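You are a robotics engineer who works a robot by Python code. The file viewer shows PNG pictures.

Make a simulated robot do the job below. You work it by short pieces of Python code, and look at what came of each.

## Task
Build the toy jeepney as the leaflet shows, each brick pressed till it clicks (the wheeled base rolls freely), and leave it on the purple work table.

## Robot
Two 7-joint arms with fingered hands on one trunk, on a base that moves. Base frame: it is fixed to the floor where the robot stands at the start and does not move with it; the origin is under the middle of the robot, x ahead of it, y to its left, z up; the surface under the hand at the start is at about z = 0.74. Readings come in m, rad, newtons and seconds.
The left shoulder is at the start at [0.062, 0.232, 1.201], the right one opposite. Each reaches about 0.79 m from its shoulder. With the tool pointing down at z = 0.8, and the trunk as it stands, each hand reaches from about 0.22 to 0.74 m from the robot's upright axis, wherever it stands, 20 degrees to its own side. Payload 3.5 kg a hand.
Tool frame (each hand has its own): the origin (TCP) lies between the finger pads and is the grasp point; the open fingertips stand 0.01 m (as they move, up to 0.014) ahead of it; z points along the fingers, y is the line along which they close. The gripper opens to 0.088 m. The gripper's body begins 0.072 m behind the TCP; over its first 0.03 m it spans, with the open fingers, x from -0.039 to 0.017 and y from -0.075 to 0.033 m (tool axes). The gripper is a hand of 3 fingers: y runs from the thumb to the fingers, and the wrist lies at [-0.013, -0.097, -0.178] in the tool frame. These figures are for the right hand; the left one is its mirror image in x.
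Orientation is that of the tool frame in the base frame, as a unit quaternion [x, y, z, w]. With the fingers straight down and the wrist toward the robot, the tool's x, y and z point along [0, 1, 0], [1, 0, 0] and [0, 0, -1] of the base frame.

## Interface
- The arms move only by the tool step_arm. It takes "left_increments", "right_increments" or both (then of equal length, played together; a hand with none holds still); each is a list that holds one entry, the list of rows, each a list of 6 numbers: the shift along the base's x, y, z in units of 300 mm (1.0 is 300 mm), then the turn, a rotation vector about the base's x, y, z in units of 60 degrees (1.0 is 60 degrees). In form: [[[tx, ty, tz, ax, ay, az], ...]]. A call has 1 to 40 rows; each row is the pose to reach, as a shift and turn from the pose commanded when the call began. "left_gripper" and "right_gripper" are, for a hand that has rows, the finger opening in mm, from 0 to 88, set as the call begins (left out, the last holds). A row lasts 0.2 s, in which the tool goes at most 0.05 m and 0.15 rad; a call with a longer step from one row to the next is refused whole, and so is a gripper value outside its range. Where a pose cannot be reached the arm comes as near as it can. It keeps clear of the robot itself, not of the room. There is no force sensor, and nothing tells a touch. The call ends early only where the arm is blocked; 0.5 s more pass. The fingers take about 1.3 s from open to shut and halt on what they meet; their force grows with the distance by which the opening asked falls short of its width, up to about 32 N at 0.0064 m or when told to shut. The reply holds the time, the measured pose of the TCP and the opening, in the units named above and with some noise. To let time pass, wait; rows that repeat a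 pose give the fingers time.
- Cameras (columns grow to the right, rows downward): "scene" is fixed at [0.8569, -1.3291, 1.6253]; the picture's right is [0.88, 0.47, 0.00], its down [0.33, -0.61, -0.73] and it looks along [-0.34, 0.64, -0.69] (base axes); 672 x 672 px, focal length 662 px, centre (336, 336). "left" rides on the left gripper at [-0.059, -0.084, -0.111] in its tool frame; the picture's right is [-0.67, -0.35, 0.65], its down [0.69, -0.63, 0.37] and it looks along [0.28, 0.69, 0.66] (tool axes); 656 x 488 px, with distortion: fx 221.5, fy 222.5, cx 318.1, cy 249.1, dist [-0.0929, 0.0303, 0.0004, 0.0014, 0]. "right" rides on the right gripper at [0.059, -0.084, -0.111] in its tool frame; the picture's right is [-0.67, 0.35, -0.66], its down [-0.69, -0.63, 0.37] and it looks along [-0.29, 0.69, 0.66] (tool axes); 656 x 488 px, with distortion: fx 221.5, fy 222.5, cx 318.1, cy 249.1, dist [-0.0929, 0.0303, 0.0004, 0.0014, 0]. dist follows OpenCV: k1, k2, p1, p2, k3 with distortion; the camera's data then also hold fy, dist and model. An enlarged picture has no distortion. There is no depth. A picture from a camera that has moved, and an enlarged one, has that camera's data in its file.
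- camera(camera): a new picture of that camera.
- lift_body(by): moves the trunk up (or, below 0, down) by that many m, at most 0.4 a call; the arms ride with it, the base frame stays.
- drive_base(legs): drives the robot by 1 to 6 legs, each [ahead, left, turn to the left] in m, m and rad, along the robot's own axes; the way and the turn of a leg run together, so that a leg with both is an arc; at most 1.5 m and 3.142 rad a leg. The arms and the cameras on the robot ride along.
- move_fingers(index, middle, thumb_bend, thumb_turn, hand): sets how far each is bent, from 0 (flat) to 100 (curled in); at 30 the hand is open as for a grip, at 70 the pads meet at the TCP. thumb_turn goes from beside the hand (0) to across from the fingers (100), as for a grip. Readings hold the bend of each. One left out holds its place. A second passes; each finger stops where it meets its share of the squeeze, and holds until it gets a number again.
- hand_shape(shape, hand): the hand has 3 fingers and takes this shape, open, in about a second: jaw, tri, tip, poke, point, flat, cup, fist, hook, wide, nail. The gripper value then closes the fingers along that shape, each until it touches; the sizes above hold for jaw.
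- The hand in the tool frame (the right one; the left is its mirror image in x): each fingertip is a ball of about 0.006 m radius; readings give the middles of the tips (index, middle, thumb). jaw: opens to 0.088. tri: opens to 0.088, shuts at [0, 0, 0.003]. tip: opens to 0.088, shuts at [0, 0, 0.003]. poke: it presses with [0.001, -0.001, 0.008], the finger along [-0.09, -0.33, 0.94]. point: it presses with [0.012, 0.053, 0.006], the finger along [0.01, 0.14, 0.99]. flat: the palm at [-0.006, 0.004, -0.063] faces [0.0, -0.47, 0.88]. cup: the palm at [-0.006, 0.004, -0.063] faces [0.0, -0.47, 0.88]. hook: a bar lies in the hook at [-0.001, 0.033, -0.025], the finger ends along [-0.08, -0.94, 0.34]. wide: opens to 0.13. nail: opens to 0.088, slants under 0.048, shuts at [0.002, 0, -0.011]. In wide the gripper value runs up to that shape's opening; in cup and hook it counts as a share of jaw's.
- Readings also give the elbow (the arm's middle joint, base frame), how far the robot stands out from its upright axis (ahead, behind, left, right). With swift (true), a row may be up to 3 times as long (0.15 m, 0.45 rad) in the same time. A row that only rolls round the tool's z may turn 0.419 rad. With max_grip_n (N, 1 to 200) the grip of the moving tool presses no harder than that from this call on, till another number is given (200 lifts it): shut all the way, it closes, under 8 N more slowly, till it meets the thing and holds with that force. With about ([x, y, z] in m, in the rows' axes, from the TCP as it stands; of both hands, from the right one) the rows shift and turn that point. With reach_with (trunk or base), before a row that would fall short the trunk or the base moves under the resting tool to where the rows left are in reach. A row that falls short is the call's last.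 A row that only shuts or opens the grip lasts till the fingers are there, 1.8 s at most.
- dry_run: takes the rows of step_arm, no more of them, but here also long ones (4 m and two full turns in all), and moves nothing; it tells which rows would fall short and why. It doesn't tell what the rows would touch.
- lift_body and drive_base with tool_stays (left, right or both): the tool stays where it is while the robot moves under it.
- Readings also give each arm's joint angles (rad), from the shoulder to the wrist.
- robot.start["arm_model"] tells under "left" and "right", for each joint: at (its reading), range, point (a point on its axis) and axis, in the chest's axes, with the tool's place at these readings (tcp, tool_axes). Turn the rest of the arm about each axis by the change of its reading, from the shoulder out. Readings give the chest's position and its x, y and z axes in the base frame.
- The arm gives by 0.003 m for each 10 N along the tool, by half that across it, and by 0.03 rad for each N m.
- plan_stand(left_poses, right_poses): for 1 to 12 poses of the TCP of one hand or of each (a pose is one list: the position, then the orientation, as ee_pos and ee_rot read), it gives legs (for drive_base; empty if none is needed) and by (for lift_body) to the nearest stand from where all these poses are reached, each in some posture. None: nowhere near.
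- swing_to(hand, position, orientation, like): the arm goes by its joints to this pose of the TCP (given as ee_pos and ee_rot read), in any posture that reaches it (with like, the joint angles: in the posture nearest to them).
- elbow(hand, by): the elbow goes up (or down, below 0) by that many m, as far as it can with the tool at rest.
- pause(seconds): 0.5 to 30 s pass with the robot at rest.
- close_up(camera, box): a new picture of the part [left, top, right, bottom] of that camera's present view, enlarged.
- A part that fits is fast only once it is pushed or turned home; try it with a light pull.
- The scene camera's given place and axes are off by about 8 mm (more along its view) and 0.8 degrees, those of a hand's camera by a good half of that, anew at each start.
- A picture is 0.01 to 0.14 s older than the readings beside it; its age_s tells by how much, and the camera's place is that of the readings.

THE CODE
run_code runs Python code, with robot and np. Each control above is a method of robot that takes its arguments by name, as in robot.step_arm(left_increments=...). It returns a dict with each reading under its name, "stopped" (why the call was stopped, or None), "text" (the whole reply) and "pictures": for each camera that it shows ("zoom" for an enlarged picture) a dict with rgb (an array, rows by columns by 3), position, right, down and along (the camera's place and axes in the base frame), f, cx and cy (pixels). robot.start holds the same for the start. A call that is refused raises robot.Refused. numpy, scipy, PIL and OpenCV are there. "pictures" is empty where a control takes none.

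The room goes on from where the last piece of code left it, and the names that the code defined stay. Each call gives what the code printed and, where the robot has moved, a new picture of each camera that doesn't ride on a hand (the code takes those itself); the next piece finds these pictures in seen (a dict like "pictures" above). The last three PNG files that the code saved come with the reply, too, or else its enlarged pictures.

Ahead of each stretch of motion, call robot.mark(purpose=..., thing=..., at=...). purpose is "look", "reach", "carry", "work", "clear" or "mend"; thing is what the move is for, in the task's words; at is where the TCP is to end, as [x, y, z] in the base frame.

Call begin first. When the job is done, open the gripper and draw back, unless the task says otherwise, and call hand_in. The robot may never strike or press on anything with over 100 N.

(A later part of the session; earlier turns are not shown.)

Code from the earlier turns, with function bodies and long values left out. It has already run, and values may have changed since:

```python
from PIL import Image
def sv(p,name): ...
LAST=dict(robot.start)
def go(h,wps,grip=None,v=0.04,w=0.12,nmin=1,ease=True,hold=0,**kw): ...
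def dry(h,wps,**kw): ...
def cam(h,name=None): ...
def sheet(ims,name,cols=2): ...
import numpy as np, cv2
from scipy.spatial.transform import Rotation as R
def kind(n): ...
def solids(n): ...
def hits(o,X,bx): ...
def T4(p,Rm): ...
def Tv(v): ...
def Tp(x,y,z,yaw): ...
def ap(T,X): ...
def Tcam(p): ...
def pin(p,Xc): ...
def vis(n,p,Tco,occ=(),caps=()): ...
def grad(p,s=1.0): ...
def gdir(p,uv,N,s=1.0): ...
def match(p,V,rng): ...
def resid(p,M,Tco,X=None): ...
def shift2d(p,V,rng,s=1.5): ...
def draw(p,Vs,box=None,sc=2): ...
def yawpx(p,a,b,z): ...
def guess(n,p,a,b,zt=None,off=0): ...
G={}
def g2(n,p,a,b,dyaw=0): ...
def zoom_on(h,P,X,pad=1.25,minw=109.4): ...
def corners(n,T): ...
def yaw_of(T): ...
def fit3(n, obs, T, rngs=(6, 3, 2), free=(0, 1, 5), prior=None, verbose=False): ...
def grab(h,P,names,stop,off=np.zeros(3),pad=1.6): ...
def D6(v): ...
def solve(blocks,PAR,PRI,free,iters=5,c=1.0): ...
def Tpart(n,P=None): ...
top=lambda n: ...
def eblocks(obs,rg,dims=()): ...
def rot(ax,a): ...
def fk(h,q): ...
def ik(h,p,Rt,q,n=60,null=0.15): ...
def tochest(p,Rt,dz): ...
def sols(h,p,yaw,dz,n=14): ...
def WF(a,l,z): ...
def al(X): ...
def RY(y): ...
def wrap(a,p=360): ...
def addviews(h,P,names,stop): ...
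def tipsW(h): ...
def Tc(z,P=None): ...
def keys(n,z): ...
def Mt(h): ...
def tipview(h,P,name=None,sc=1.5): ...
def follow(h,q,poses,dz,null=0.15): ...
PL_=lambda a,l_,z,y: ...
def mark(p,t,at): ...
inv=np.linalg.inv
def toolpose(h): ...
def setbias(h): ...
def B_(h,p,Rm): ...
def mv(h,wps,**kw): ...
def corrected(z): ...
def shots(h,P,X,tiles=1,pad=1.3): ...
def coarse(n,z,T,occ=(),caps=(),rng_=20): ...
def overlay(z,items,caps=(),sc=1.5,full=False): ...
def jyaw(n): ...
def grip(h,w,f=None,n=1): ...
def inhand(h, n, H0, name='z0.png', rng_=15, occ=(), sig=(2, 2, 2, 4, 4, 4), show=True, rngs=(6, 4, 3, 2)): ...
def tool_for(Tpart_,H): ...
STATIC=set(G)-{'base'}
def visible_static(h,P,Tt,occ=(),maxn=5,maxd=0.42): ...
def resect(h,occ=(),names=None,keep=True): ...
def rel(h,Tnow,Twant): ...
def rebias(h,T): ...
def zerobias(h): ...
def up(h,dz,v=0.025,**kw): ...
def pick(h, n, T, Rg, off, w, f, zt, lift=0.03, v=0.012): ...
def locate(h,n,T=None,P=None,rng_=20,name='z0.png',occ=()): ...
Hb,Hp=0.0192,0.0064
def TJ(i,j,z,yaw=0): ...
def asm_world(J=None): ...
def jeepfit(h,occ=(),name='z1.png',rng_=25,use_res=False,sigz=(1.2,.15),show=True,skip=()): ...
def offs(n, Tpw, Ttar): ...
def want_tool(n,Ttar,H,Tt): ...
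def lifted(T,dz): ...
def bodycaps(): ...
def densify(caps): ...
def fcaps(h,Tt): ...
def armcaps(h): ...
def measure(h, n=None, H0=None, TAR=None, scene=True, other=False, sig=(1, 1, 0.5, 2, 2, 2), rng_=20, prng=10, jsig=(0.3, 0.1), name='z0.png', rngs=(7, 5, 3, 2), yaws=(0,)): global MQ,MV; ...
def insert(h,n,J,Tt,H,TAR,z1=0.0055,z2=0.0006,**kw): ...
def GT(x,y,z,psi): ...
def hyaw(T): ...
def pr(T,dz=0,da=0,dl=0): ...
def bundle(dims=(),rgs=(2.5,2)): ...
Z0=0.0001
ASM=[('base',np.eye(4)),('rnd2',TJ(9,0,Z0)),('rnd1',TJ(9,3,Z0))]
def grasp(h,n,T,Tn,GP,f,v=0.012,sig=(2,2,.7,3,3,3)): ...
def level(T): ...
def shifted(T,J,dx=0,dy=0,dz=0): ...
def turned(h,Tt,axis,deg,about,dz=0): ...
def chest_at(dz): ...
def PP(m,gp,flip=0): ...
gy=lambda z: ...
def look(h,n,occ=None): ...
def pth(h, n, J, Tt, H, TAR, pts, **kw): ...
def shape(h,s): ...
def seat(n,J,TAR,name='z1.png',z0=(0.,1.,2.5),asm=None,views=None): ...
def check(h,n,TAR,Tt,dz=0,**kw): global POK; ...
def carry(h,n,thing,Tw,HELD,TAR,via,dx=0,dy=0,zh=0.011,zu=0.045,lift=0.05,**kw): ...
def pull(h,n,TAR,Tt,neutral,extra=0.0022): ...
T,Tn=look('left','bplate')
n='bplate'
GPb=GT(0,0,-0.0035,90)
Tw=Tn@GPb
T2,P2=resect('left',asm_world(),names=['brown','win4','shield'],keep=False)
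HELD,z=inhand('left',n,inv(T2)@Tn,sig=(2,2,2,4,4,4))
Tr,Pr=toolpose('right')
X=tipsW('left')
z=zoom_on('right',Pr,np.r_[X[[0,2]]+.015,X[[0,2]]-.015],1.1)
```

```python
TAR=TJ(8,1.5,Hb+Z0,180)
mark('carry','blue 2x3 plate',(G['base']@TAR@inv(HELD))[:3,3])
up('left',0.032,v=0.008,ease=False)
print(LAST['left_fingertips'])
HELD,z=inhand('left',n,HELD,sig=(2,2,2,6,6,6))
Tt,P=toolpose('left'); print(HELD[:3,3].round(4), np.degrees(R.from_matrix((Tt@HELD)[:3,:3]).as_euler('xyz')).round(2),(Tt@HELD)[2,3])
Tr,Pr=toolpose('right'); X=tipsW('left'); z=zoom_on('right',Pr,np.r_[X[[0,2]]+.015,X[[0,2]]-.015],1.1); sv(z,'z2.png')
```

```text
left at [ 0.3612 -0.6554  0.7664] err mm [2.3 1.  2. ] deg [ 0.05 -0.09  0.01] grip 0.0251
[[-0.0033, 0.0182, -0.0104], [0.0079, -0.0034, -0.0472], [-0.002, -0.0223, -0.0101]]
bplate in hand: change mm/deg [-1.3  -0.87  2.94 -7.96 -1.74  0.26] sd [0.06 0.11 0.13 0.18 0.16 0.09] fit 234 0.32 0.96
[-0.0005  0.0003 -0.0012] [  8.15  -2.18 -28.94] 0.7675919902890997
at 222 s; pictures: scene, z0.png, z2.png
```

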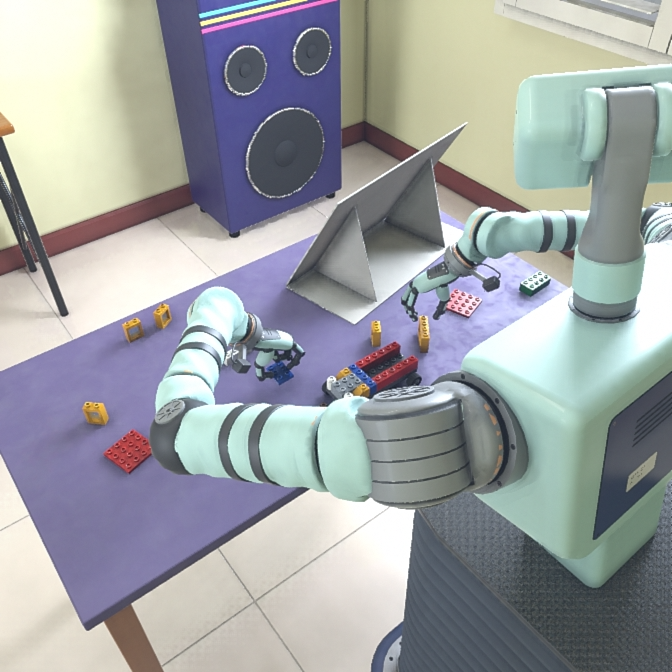

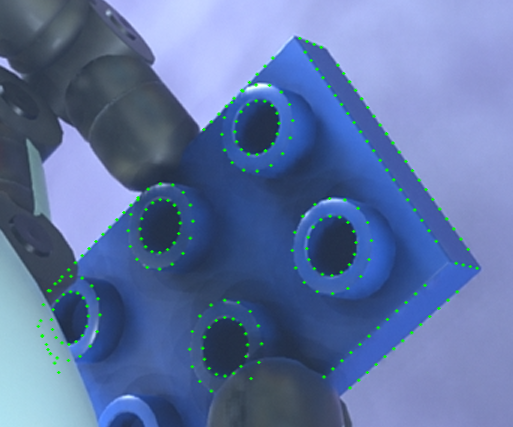

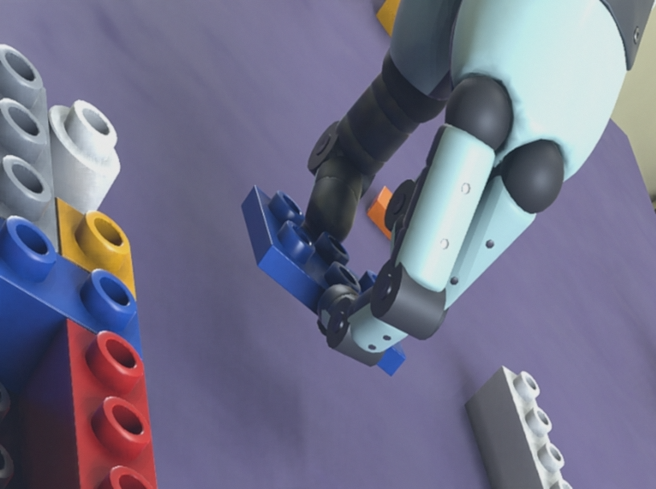

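```python
Jb=G['base']
Tpl=Jb@TAR@inv(HELD); print(hyaw(Tpl), al(Tpl[:3,3]))
Tt,P=toolpose('left')
wps=[pr(Tt,0.045),pr(Tpl,0.035,0.01,0.005),pr(Tpl,0.011)]
print(dry('left',wps+[pr(Tpl)]))
mv('left',wps,v=0.025,w=0.11)
print(LAST['left_fingertips'])
J,Tt,H=measure('left',n,HELD,TAR,name='z1.png',sig=(1.5,1.5,1.5,4,4,4),other=True)
```

```text
-1.0411333474666833 [0.34583957 0.04518087 0.78992486]
every row is in reach
left at [ 0.4893 -0.6416  0.8015] err mm [ 1.8 -0.4  2.6] deg [ 0.01 -0.19 -0.28] grip 0.0216
   true [0.3453 0.0446 0.8022] miss mm [-0.6 -0.6  1.2] [ 0.03 -0.1  -0.3 ] elbow [0.27 0.34 1.02] q [ 1.3  0.7 -1.3  2.1  1.3 -1.9  2.3]
[[-0.0017, 0.0157, -0.0101], [0.0079, -0.0025, -0.0481], [-0.0006, -0.0196, -0.0104]]
jeep [ 0.3461 -0.0114  0.7715] yaw 88.99 moved [ 1.35  0.03 -0.2   0.04  0.25  0.61] q [0.81 0.54] |  lj:967/1029,0.34 lj:1206/1332,0.33 lj:849/1013,0.40 lp:204/245,0.79 sj:681/835,0.37 sp:91/151,0.79 rj:1430/1566,0.32 rj:1130/1281,0.35 rp:99/260,0.70
   tool [0.3458 0.0444 0.8017] cmd-true [ 2.54  1.32 -2.8 ] cmd-read [ 1.8   0.37 -2.58]
   in hand [ 0.2  -1.87  0.73] change [ 0.16 -2.24  1.92 -0.83 10.84  1.1 ] sd [0.03 0.02 0.02 0.11 0.07 0.07]
   >> bplate off mm [ 0.04 -3.35 10.42] deg [ 1.11 10.5  -3.43]
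at 226 s; pictures: scene, z1.png
```

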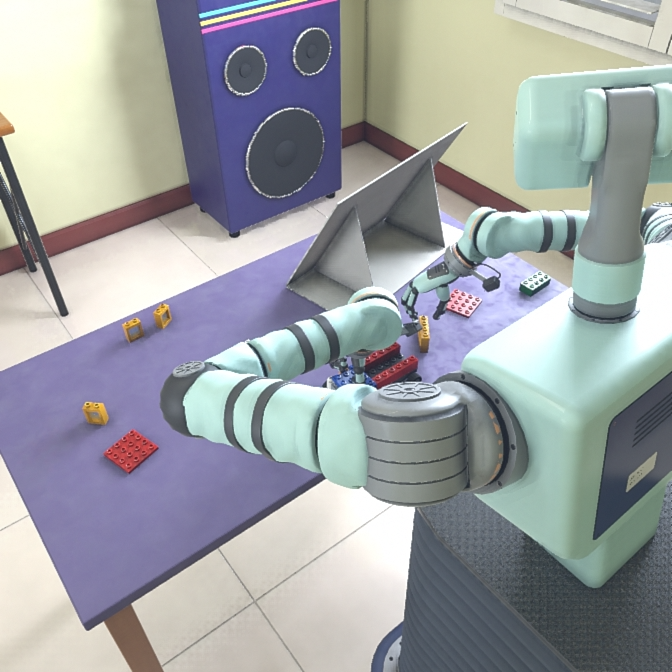

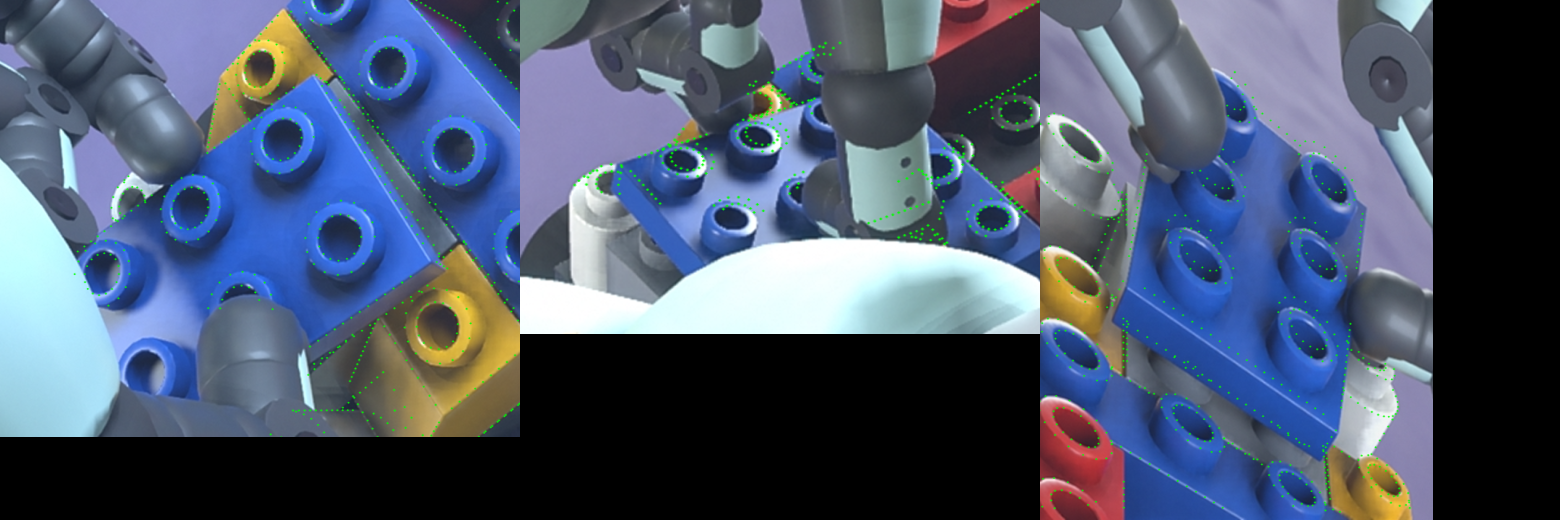

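```python
H1,z=inhand('left',n,H,sig=(3,3,3,8,8,8),rngs=(8,6,4,3,2))
J,Tt,H=measure('left',n,H1,TAR,name='z1.png',sig=(2,2,2,6,6,6),other=True)
Xp=ap(inv(H),np.array(LAST['left_fingertips'])); print('tips in part',(Xp*1e3).round(1))
```

```text
bplate in hand: change mm/deg [ 0.72  1.22  1.36 -0.88  0.77  0.45] sd [0.05 0.1  0.12 0.2  0.16 0.11] fit 233 0.24 0.96
jeep [ 0.346  -0.0113  0.7716] yaw 88.94 moved [-0.07  0.1  -0.13  0.02  0.28 -0.05] q [0.81 0.9 ] |  lj:966/1020,0.33 lj:1217/1324,0.35 lj:883/1021,0.40 lp:231/242,0.31 sj:688/848,0.34 sp:127/155,0.21 rj:1404/1515,0.34 rj:1125/1204,0.34 rp:253/261,0.31
   tool [0.3458 0.0445 0.8017] cmd-true [ 2.54  1.19 -2.8 ] cmd-read [ 1.8   0.37 -2.58]
   in hand [ 0.9  -0.68  1.99] change [-0.05 -0.07 -0.09  0.2  -0.05  0.02] sd [0.03 0.05 0.06 0.11 0.08 0.07]
   >> bplate off mm [-0.71 -2.32  8.99] deg [ 1.79 11.14 -3.96]
tips in part [[  0.   18.2   9.4]
 [-15.1   5.8  48. ]
 [  0.1 -16.6  15.5]]
at 226 s; pictures: z0.png, z1.png
```

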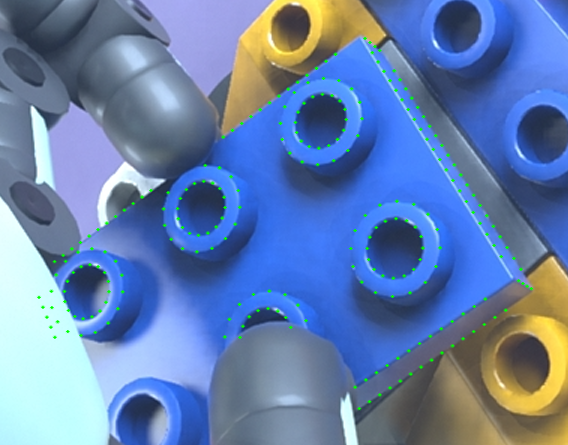

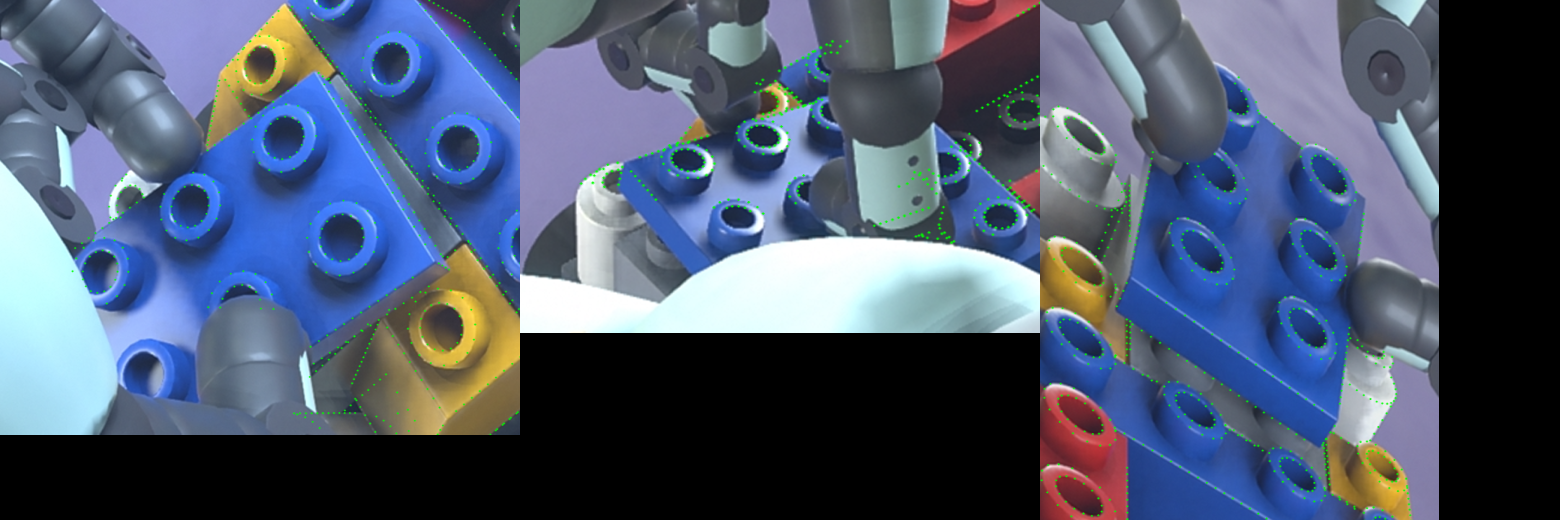

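```python
pth('left',n,J,Tt,H,TAR,[(0,-0.5,9.5,0.8,5,-2,3),(0,0,6.5,0,0,0,4)])
print(LAST['left_fingertips'])
H1,z=inhand('left',n,H,sig=(3,3,3,8,8,8),rngs=(8,6,4,3,2))
J,Tt,H=measure('left',n,H1,TAR,name='z1.png',sig=(2,2,2,6,6,6),other=True)
Xp=ap(inv(H),np.array(LAST['left_fingertips'])); print('tips in part',(Xp*1e3).round(1))
```

```text
grip 0.0209 q [ 1.18  0.75 -1.26  2.1   1.19 -1.73  2.22]
[[-0.0025, 0.0165, -0.0105], [0.0079, -0.0025, -0.0481], [-0.0009, -0.0187, -0.0112]]
bplate in hand: change mm/deg [ 0.06  0.7   0.26  1.25 -0.55 -0.4 ] sd [0.06 0.1  0.12 0.2  0.16 0.11] fit 232 0.31 0.92
jeep [ 0.3459 -0.0112  0.7716] yaw 88.9 moved [-0.08  0.05 -0.15 -0.02  0.26 -0.04] q [0.79 0.85] |  lj:974/1025,0.40 lj:1277/1396,0.39 lj:871/1036,0.42 lp:226/247,0.35 sj:1002/1151,0.39 sp:214/238,0.22 rj:1405/1509,0.33 rj:1134/1203,0.33 rp:267/294,0.44
   tool [0.3483 0.0444 0.7985] cmd-true [ 2.43  0.99 -2.  ] cmd-read [ 2.32 -0.1  -2.26]
   in hand [ 0.83 -0.13  2.15] change [-0.08 -0.08 -0.11  0.12 -0.33  0.22] sd [0.03 0.05 0.06 0.1  0.07 0.07]
   >> bplate off mm [-0.07  0.68  5.51] deg [-1.27 -0.54  0.2 ]
tips in part [[  0.8  18.4  10.5]
 [-14.4   4.1  48.6]
 [  0.4 -16.4  16. ]]
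at 228 s; pictures: scene, z0.png, z1.png
```

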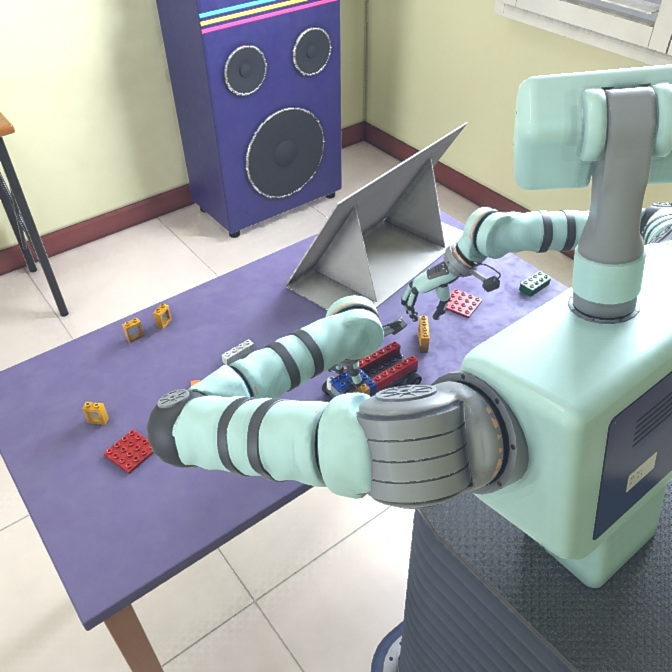

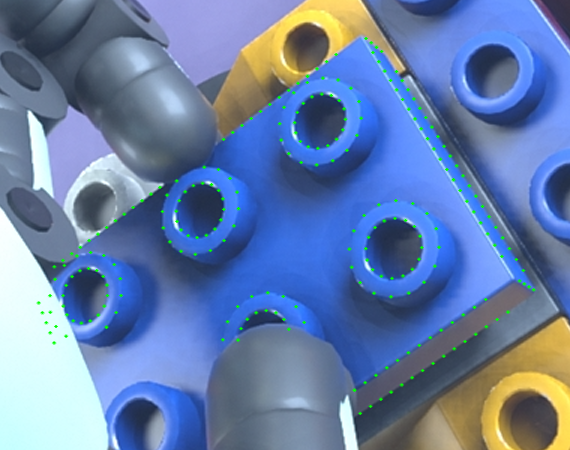

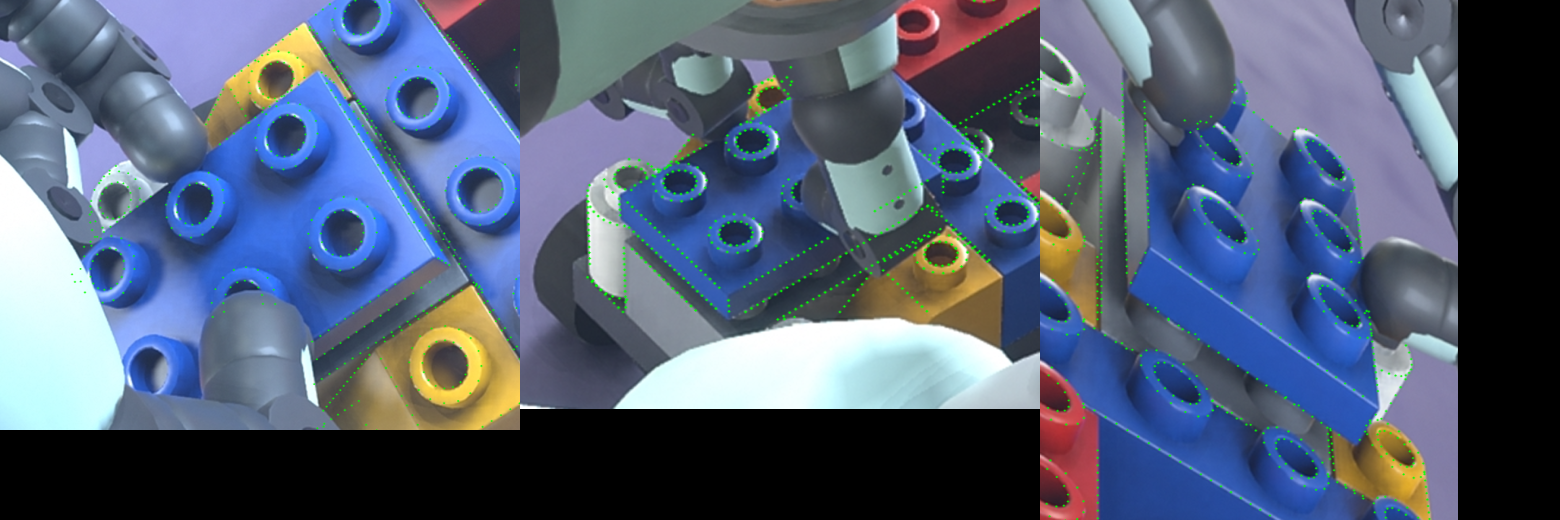

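```python
pth('left',n,J,Tt,H,TAR,[(0,0,5.0,0,0,0,2),(0,0,1.5,0,0,0,3)])
print(LAST['left_fingertips'])
H1,z=inhand('left',n,H,sig=(3,3,3,8,8,8),rngs=(8,6,4,3,2))
J,Tt,H=measure('left',n,H1,TAR,name='z1.png',sig=(2,2,2,6,6,6),other=True)
Xp=ap(inv(H),np.array(LAST['left_fingertips'])); print('tips in part',(Xp*1e3).round(1))
```

```text
grip 0.0213 q [ 1.17  0.74 -1.27  2.11  1.16 -1.74  2.22]
[[-0.0025, 0.0165, -0.0105], [0.0079, -0.0025, -0.0481], [-0.0009, -0.0187, -0.0112]]
bplate in hand: change mm/deg [ 0.16  0.12  0.06 -0.18  0.48  0.16] sd [0.05 0.1  0.12 0.2  0.16 0.11] fit 224 0.32 0.93
jeep [ 0.346  -0.0112  0.7715] yaw 88.92 moved [ 0.11  0.02 -0.2  -0.01  0.27  0.02] q [0.79 0.9 ] |  lj:973/1019,0.40 lj:1255/1387,0.38 lj:851/1018,0.42 lp:228/239,0.37 sj:897/1090,0.37 sp:210/244,0.16 rj:1394/1498,0.31 rj:1120/1193,0.33 rp:265/287,0.45
   tool [0.3476 0.0442 0.7965] cmd-true [ 2.45  1.07 -3.94] cmd-read [ 0.85  0.48 -3.86]
   in hand [ 0.92 -0.12  2.08] change [-0.08 -0.11 -0.13  0.17 -0.32  0.16] sd [0.03 0.05 0.06 0.1  0.07 0.07]
   >> bplate off mm [ 0.01 -0.11  3.54] deg [-0.1  -0.24 -0.15]
tips in part [[  0.8  18.4  10.4]
 [-14.4   4.1  48.5]
 [  0.5 -16.4  15.9]]
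at 229 s; pictures: scene, z0.png, z1.png
```

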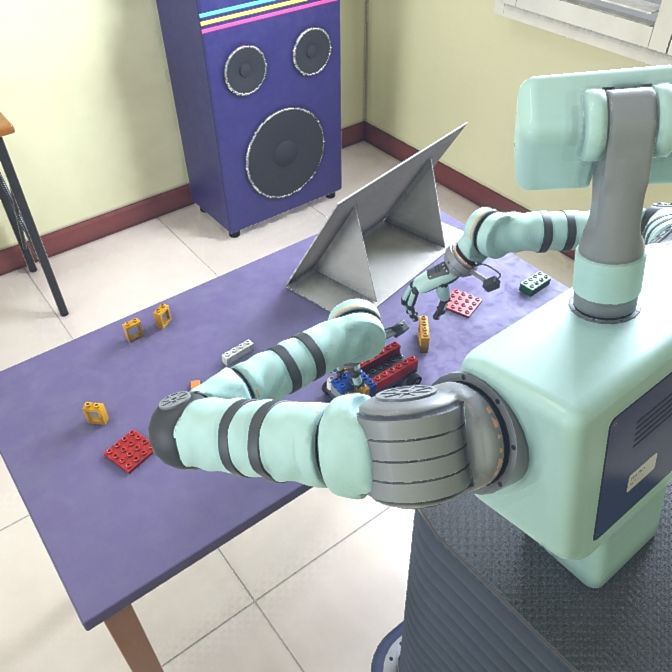

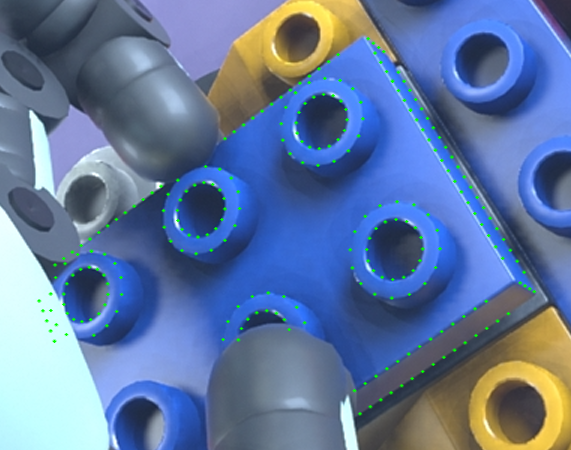

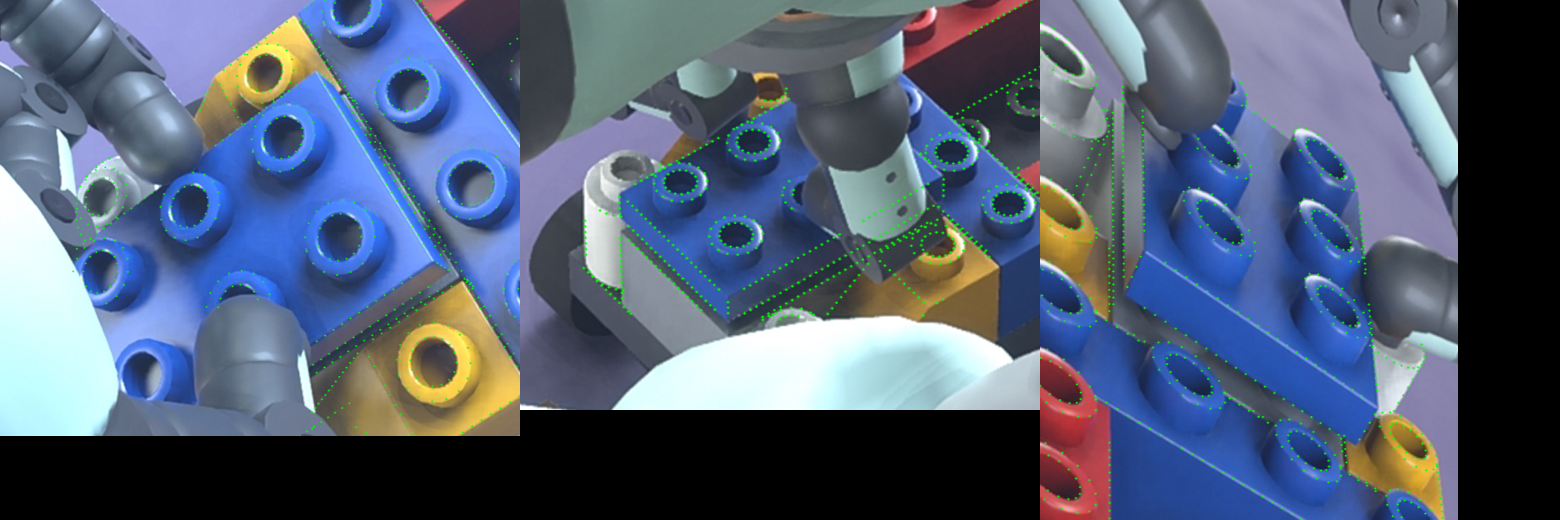

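```python
mark('work','blue 2x3 plate',Tt[:3,3]-[0,0,0.0035])
up('left',-0.0075,v=0.0016,ease=False)
print(LAST['left_fingertips'])
J,Tt,H=check('left',n,TAR,Tt,dz=0.0015,other=True)
Xp=ap(inv(H),np.array(LAST['left_fingertips'])); print('tips in part',(Xp*1e3).round(1))
```

```text
left at [ 0.4878 -0.6396  0.7926] err mm [1.7 0.6 7.6] deg [ 0.06 -0.14 -0.08] grip 0.0225
[[-0.0019, 0.0158, -0.0117], [0.0079, -0.0025, -0.0481], [-0.0017, -0.0187, -0.0121]]
jeep [ 0.346  -0.0115  0.7713] yaw 88.9 moved [-0.08 -0.31 -0.42 -0.03  0.46 -0.02] q [0.78 0.76] |  lj:951/1002,0.37 lj:1278/1396,0.39 lj:843/1031,0.46 lp:216/249,0.43 sj:959/1137,0.32 sp:146/177,0.19 rj:1376/1470,0.31 rj:1117/1203,0.35 rp:245/270,0.48
   tool [0.3474 0.0439 0.792 ] cmd-true [ 2.59  1.36 -6.95] cmd-read [ 1.3   1.22 -7.56]
   in hand [ 0.65 -0.24  0.67] change [ 1.02 -0.15  1.15  2.4   0.02 -0.06] sd [0.03 0.05 0.06 0.1  0.08 0.07]
   SEAT bplate z 0.71 xy [ 0.02 -0.13] tilt [-1.83 -0.11 -0.12] corners [1.18 0.16 1.27 0.25] fit 487 606 0.34
tips in part [[  0.   17.3  10.7]
 [-14.5   2.5  47.1]
 [  1.1 -16.9  15. ]]
at 230 s; pictures: scene, z0.png, z1.png
```

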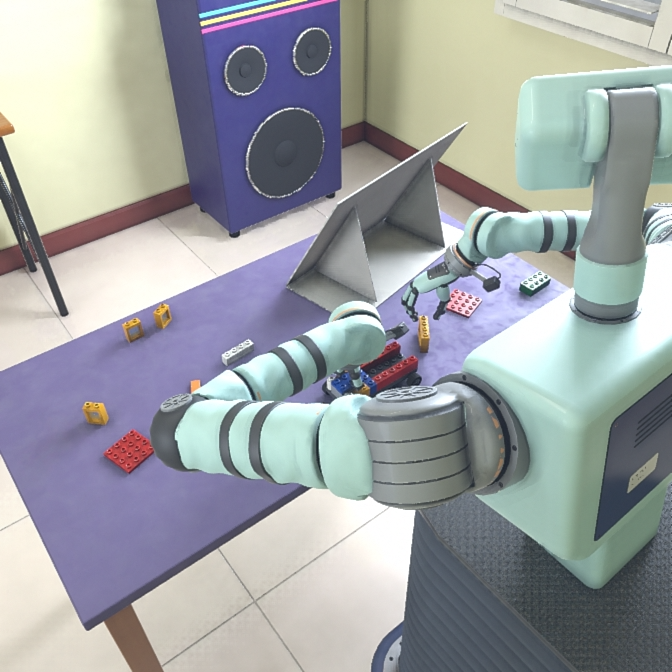

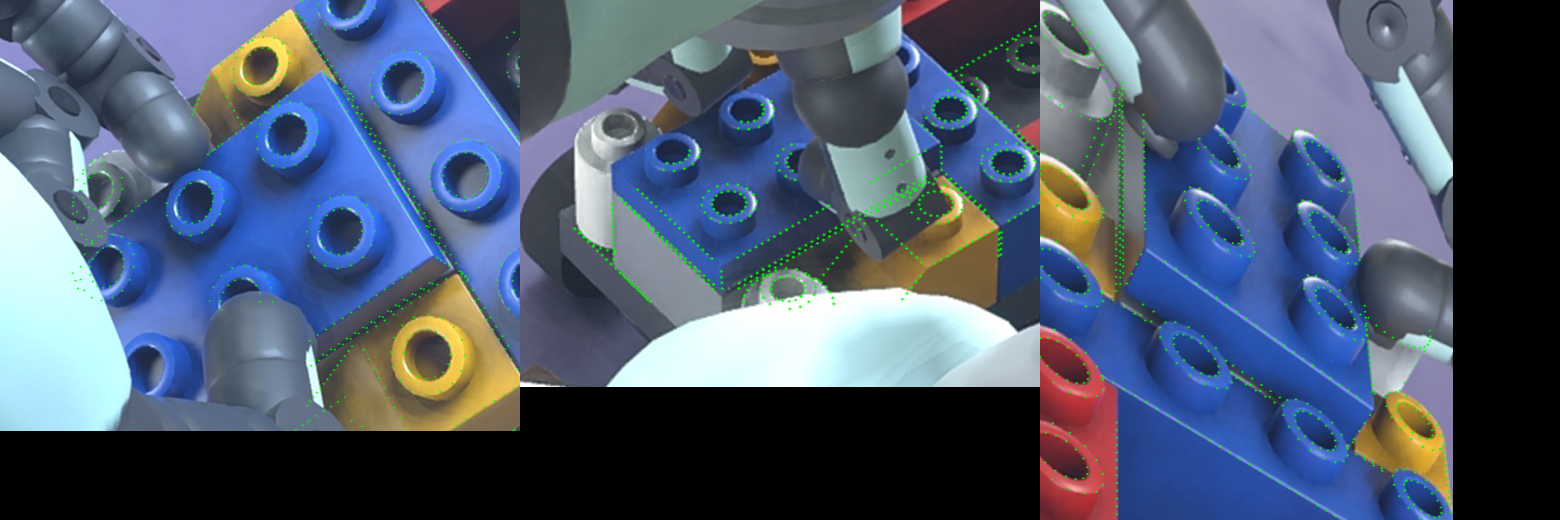

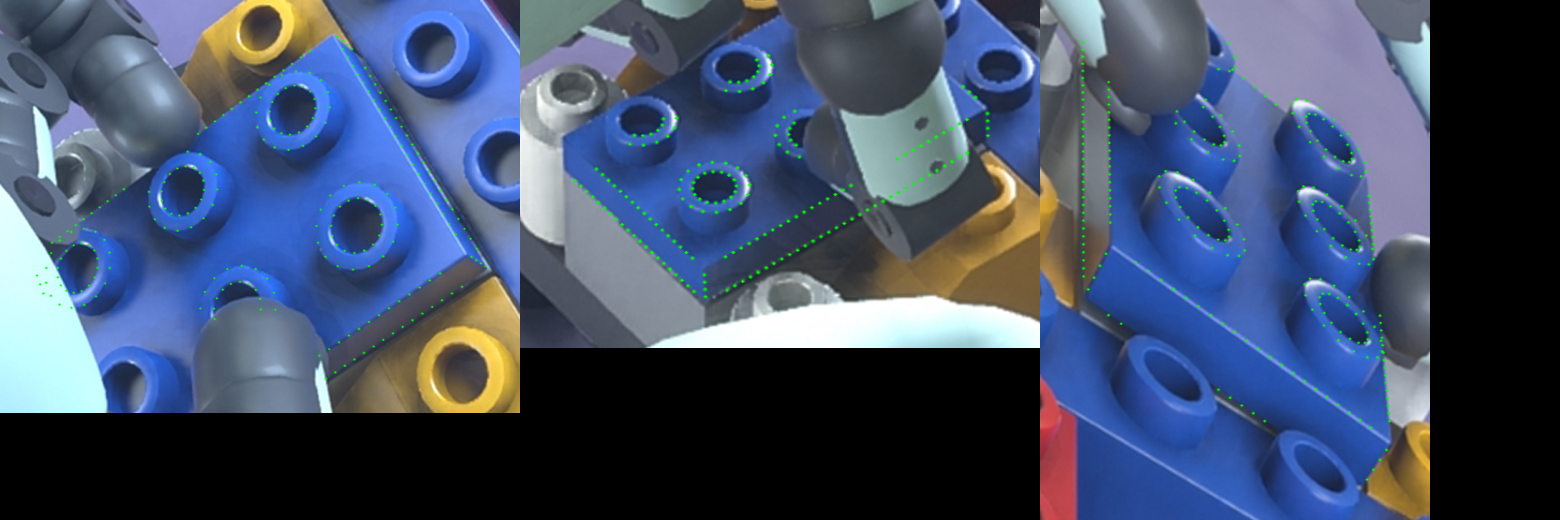

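```python
Tq=J@TAR
go('left',[turned('left',Tt,Tq[:3,0],2.0,ap(Tq,[0,0,0.01]),dz=-0.003)],v=0.0016,w=0.02,ease=False)
print(LAST['left_fingertips'])
J,Tt,H=check('left',n,TAR,Tt,other=True)
```

```text
left at [ 0.4882 -0.6408  0.7922] err mm [ 2.3 -0.7 10.1] deg [ 0.05  0.14 -0.21] grip 0.0235
[[-0.0019, 0.0158, -0.0117], [0.0079, -0.0025, -0.0481], [-0.0013, -0.0196, -0.0116]]
jeep [ 0.3462 -0.0117  0.7711] yaw 88.89 moved [ 0.18 -0.18 -0.61 -0.03  0.41 -0.01] q [0.78 0.72] |  lj:938/1003,0.35 lj:1243/1377,0.34 lj:834/999,0.44 lp:207/240,0.44 sj:886/1071,0.29 sp:99/131,0.21 rj:1379/1482,0.32 rj:1114/1201,0.33 rp:243/280,0.46
   tool [0.3476 0.0438 0.7906] cmd-true [ 2.71  1.49 -8.53] cmd-read [  2.44   0.27 -10.15]
   in hand [ 0.56 -0.32  0.08] change [ 0.03 -0.14  0.07  0.3   0.1   0.13] sd [0.03 0.05 0.06 0.1  0.08 0.07]
   SEAT bplate z 0.12 xy [ 0.02 -0.1 ] tilt [ 0.34 -0.06 -0.13] corners [-0.01  0.18  0.05  0.24] fit 422 547 0.42
at 231 s; pictures: scene, z0.png, z1.png
```

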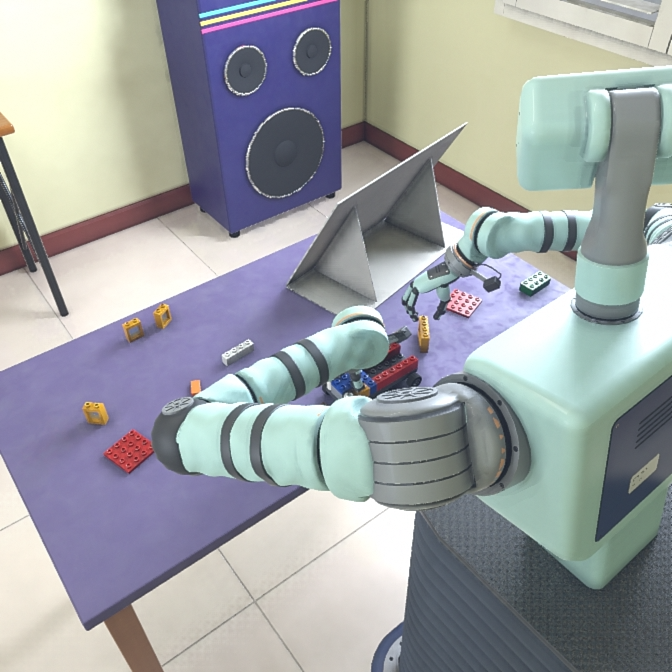

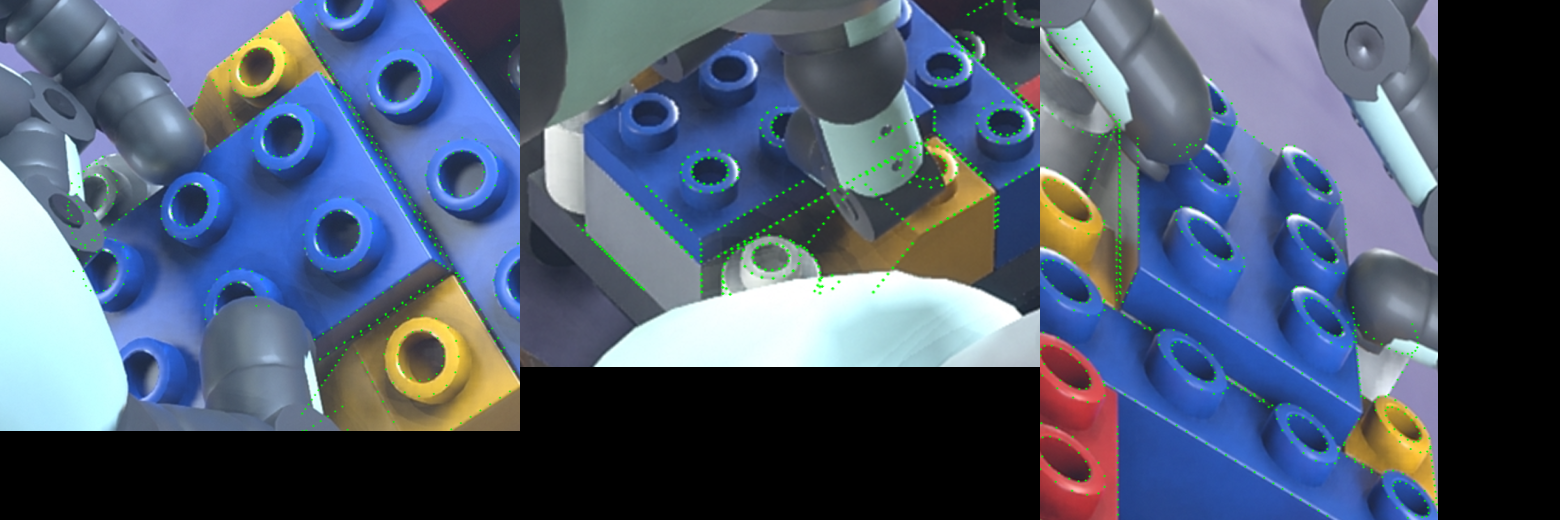

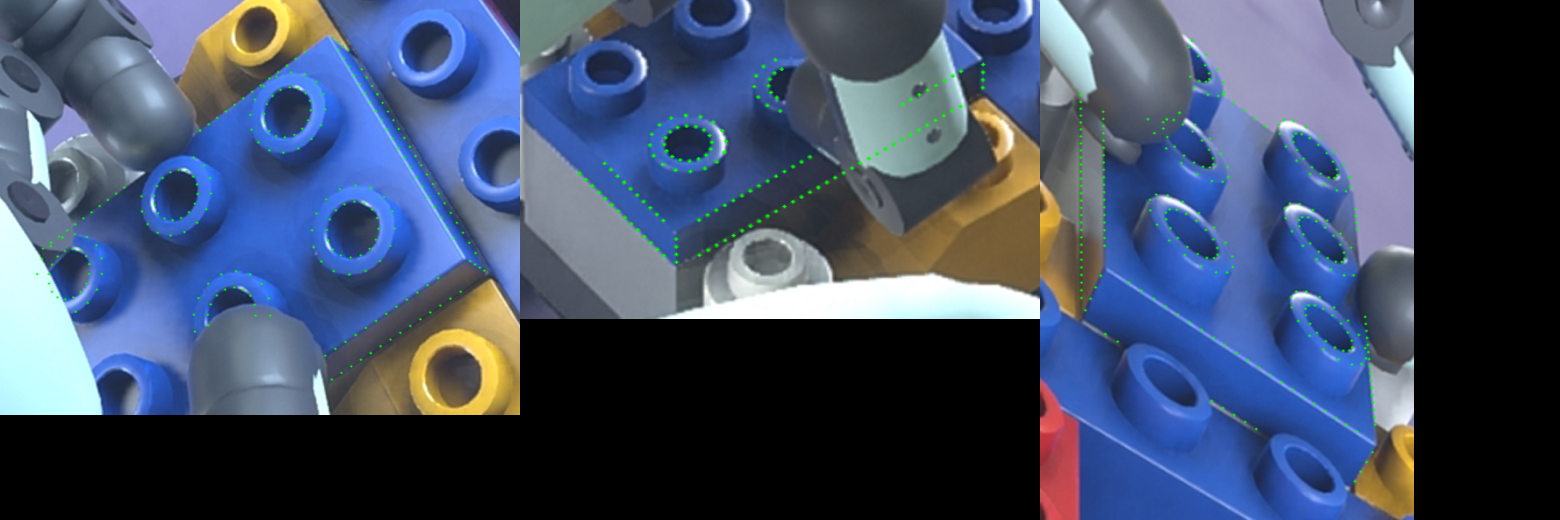

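```python
Tr,Pr=toolpose('right'); X=tipsW('left')
ims=[]
for k in (2,0):
    z=zoom_on('right',Pr,np.r_[X[[k]]+.011,X[[k]]-.011],1.0); im=z['rgb'].copy(); 
    im=cv2.resize(im,None,fx=1.3,fy=1.3,interpolation=cv2.INTER_CUBIC); ims.append(im)
Ps=dict(cam('scene'),cam='scene')
z=zoom_on('scene',Ps,np.r_[X[[0,2]]+.012,X[[0,2]]-.012],1.0); ims.append(z['rgb'])
sheet(ims[:2],'z0.png',2); Image.fromarray(ims[2]).resize((1000,1000),Image.BICUBIC).save('z1.png')
print(al(Tc(Pr)[:3,3]))
```

```text
[ 0.27658057 -0.19763563  0.91784982]
at 231 s; pictures: z0.png, z1.png
```

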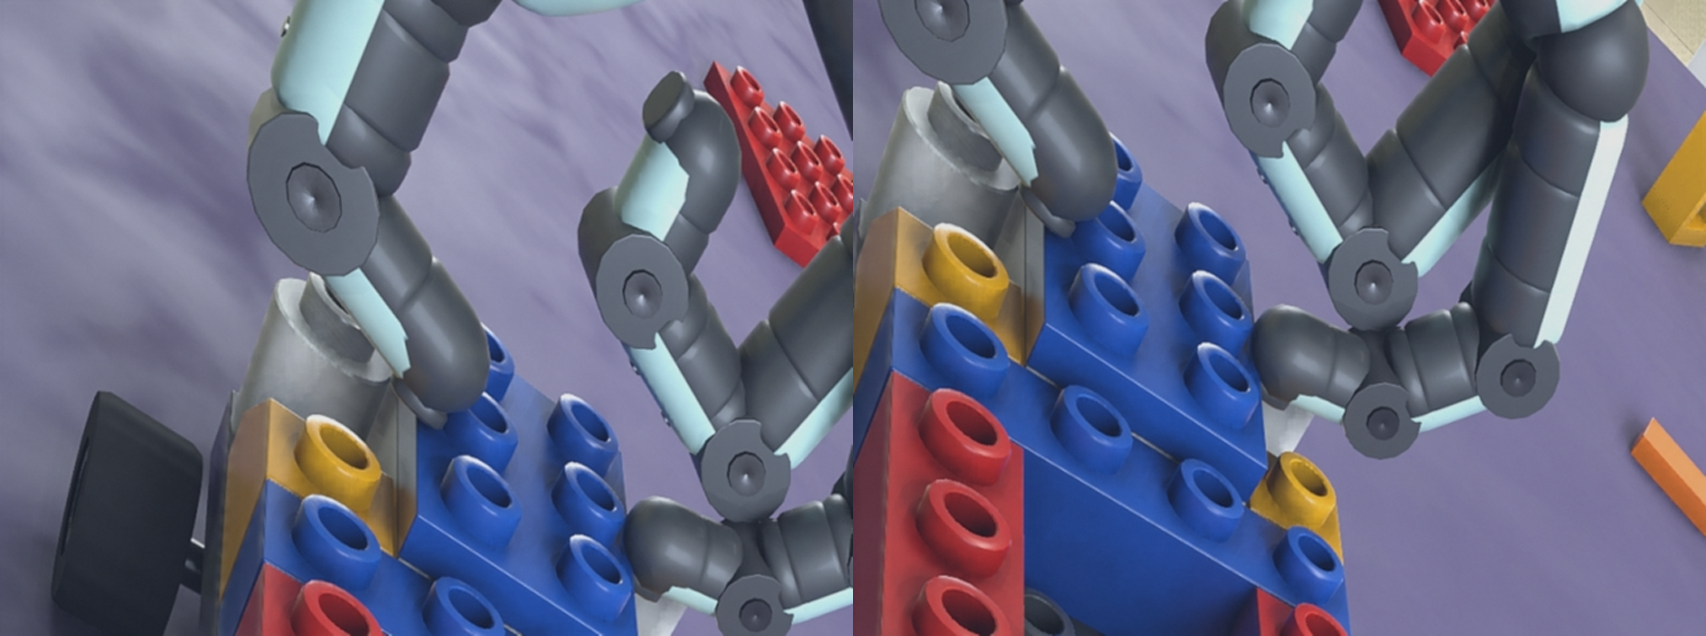

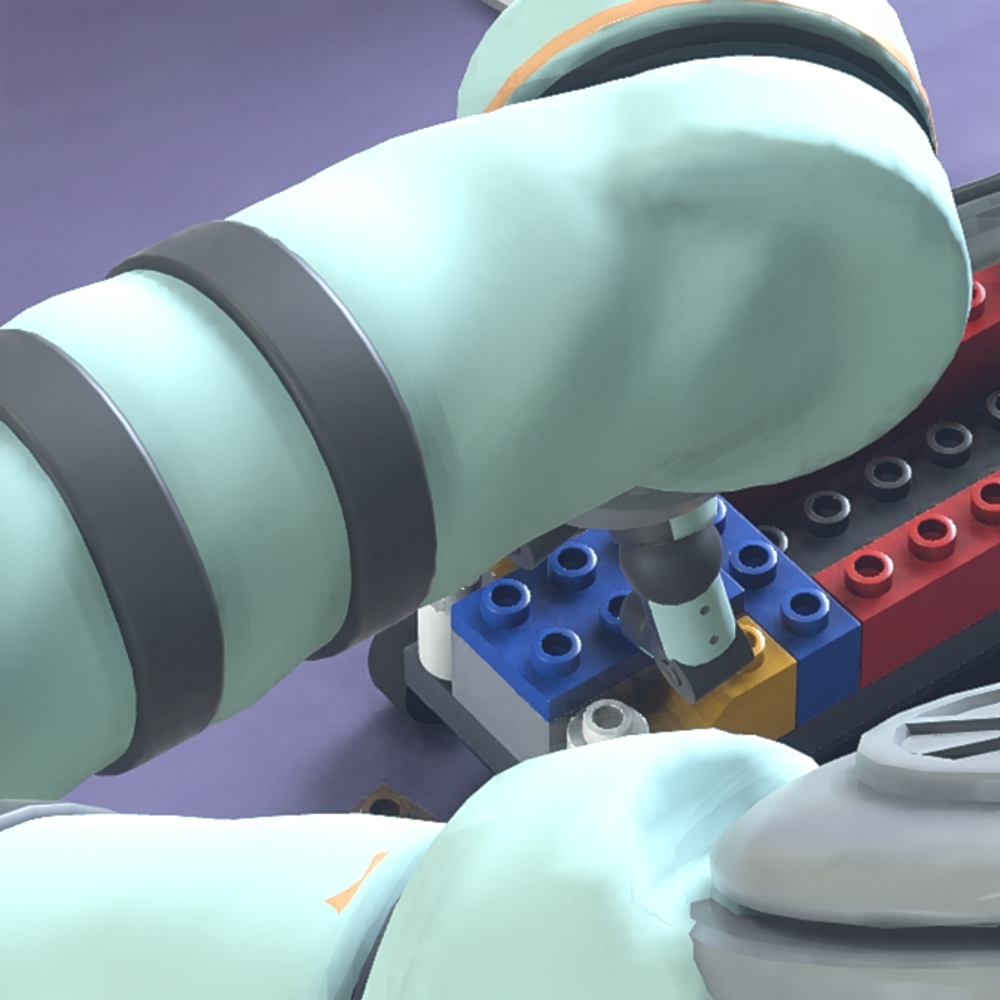

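```python
ASM.append((n,TAR))
mark('clear','blue 2x3 plate',Tt[:3,3]+[0,0,0.045])
up('left',0.0068,v=0.005,ease=False)
grip('left',36,14)
up('left',0.045)
J,Tt,H=check('left',n,TAR,Tt,other=True) if False else (J,Tt,H)
ASM.pop(); J,Tt,H=check('left',n,TAR,Tt,other=True); ASM.append((n,TAR))
```

```text
left at [ 0.4881 -0.6409  0.7927] err mm [ 2.2 -0.8  3.8] deg [-0.14 -0.   -0.16] grip 0.0217
grip 0.0385 tips [[-0.0006, 0.025, -0.0099], [0.0079, -0.0031, -0.0405], [-0.0013, -0.0254, -0.0112]] bend [61.0, 93.0, 40.0, 100.0] t 233.3
left at [ 0.4875 -0.6412  0.8368] err mm [ 1.6 -1.1  2.9] deg [-0.14 -0.   -0.16] grip 0.0376
jeep [ 0.3486 -0.0094  0.7709] yaw 86.95 moved [ 2.45  2.26 -0.82 -0.04  0.47 -1.94] q [0.81 0.3 ] |  lj:995/1037,0.42 lj:1325/1422,0.38 lj:898/1062,0.42 lp:140/286,0.84 sj:1131/1260,0.28 sp:148/327,0.98 rj:1397/1478,0.36 rj:1079/1142,0.39 rp:171/336,0.73
   tool [0.3485 0.0446 0.836 ] cmd-true [ 1.76  0.65 -2.14] cmd-read [ 1.95 -0.37 -2.95]
   in hand [ 6.95  6.45 44.16] change [ 0.81  2.58 -0.2   0.99  0.08  0.07] sd [0.04 0.04 0.07 0.11 0.07 0.08]
   SEAT bplate z 0.08 xy [ 0.01 -0.08] tilt [ 0.34  0.03 -0.06] corners [ 0.    0.19 -0.03  0.16] fit 668 912 0.46
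at 235 s; pictures: scene, z0.png, z1.png
```

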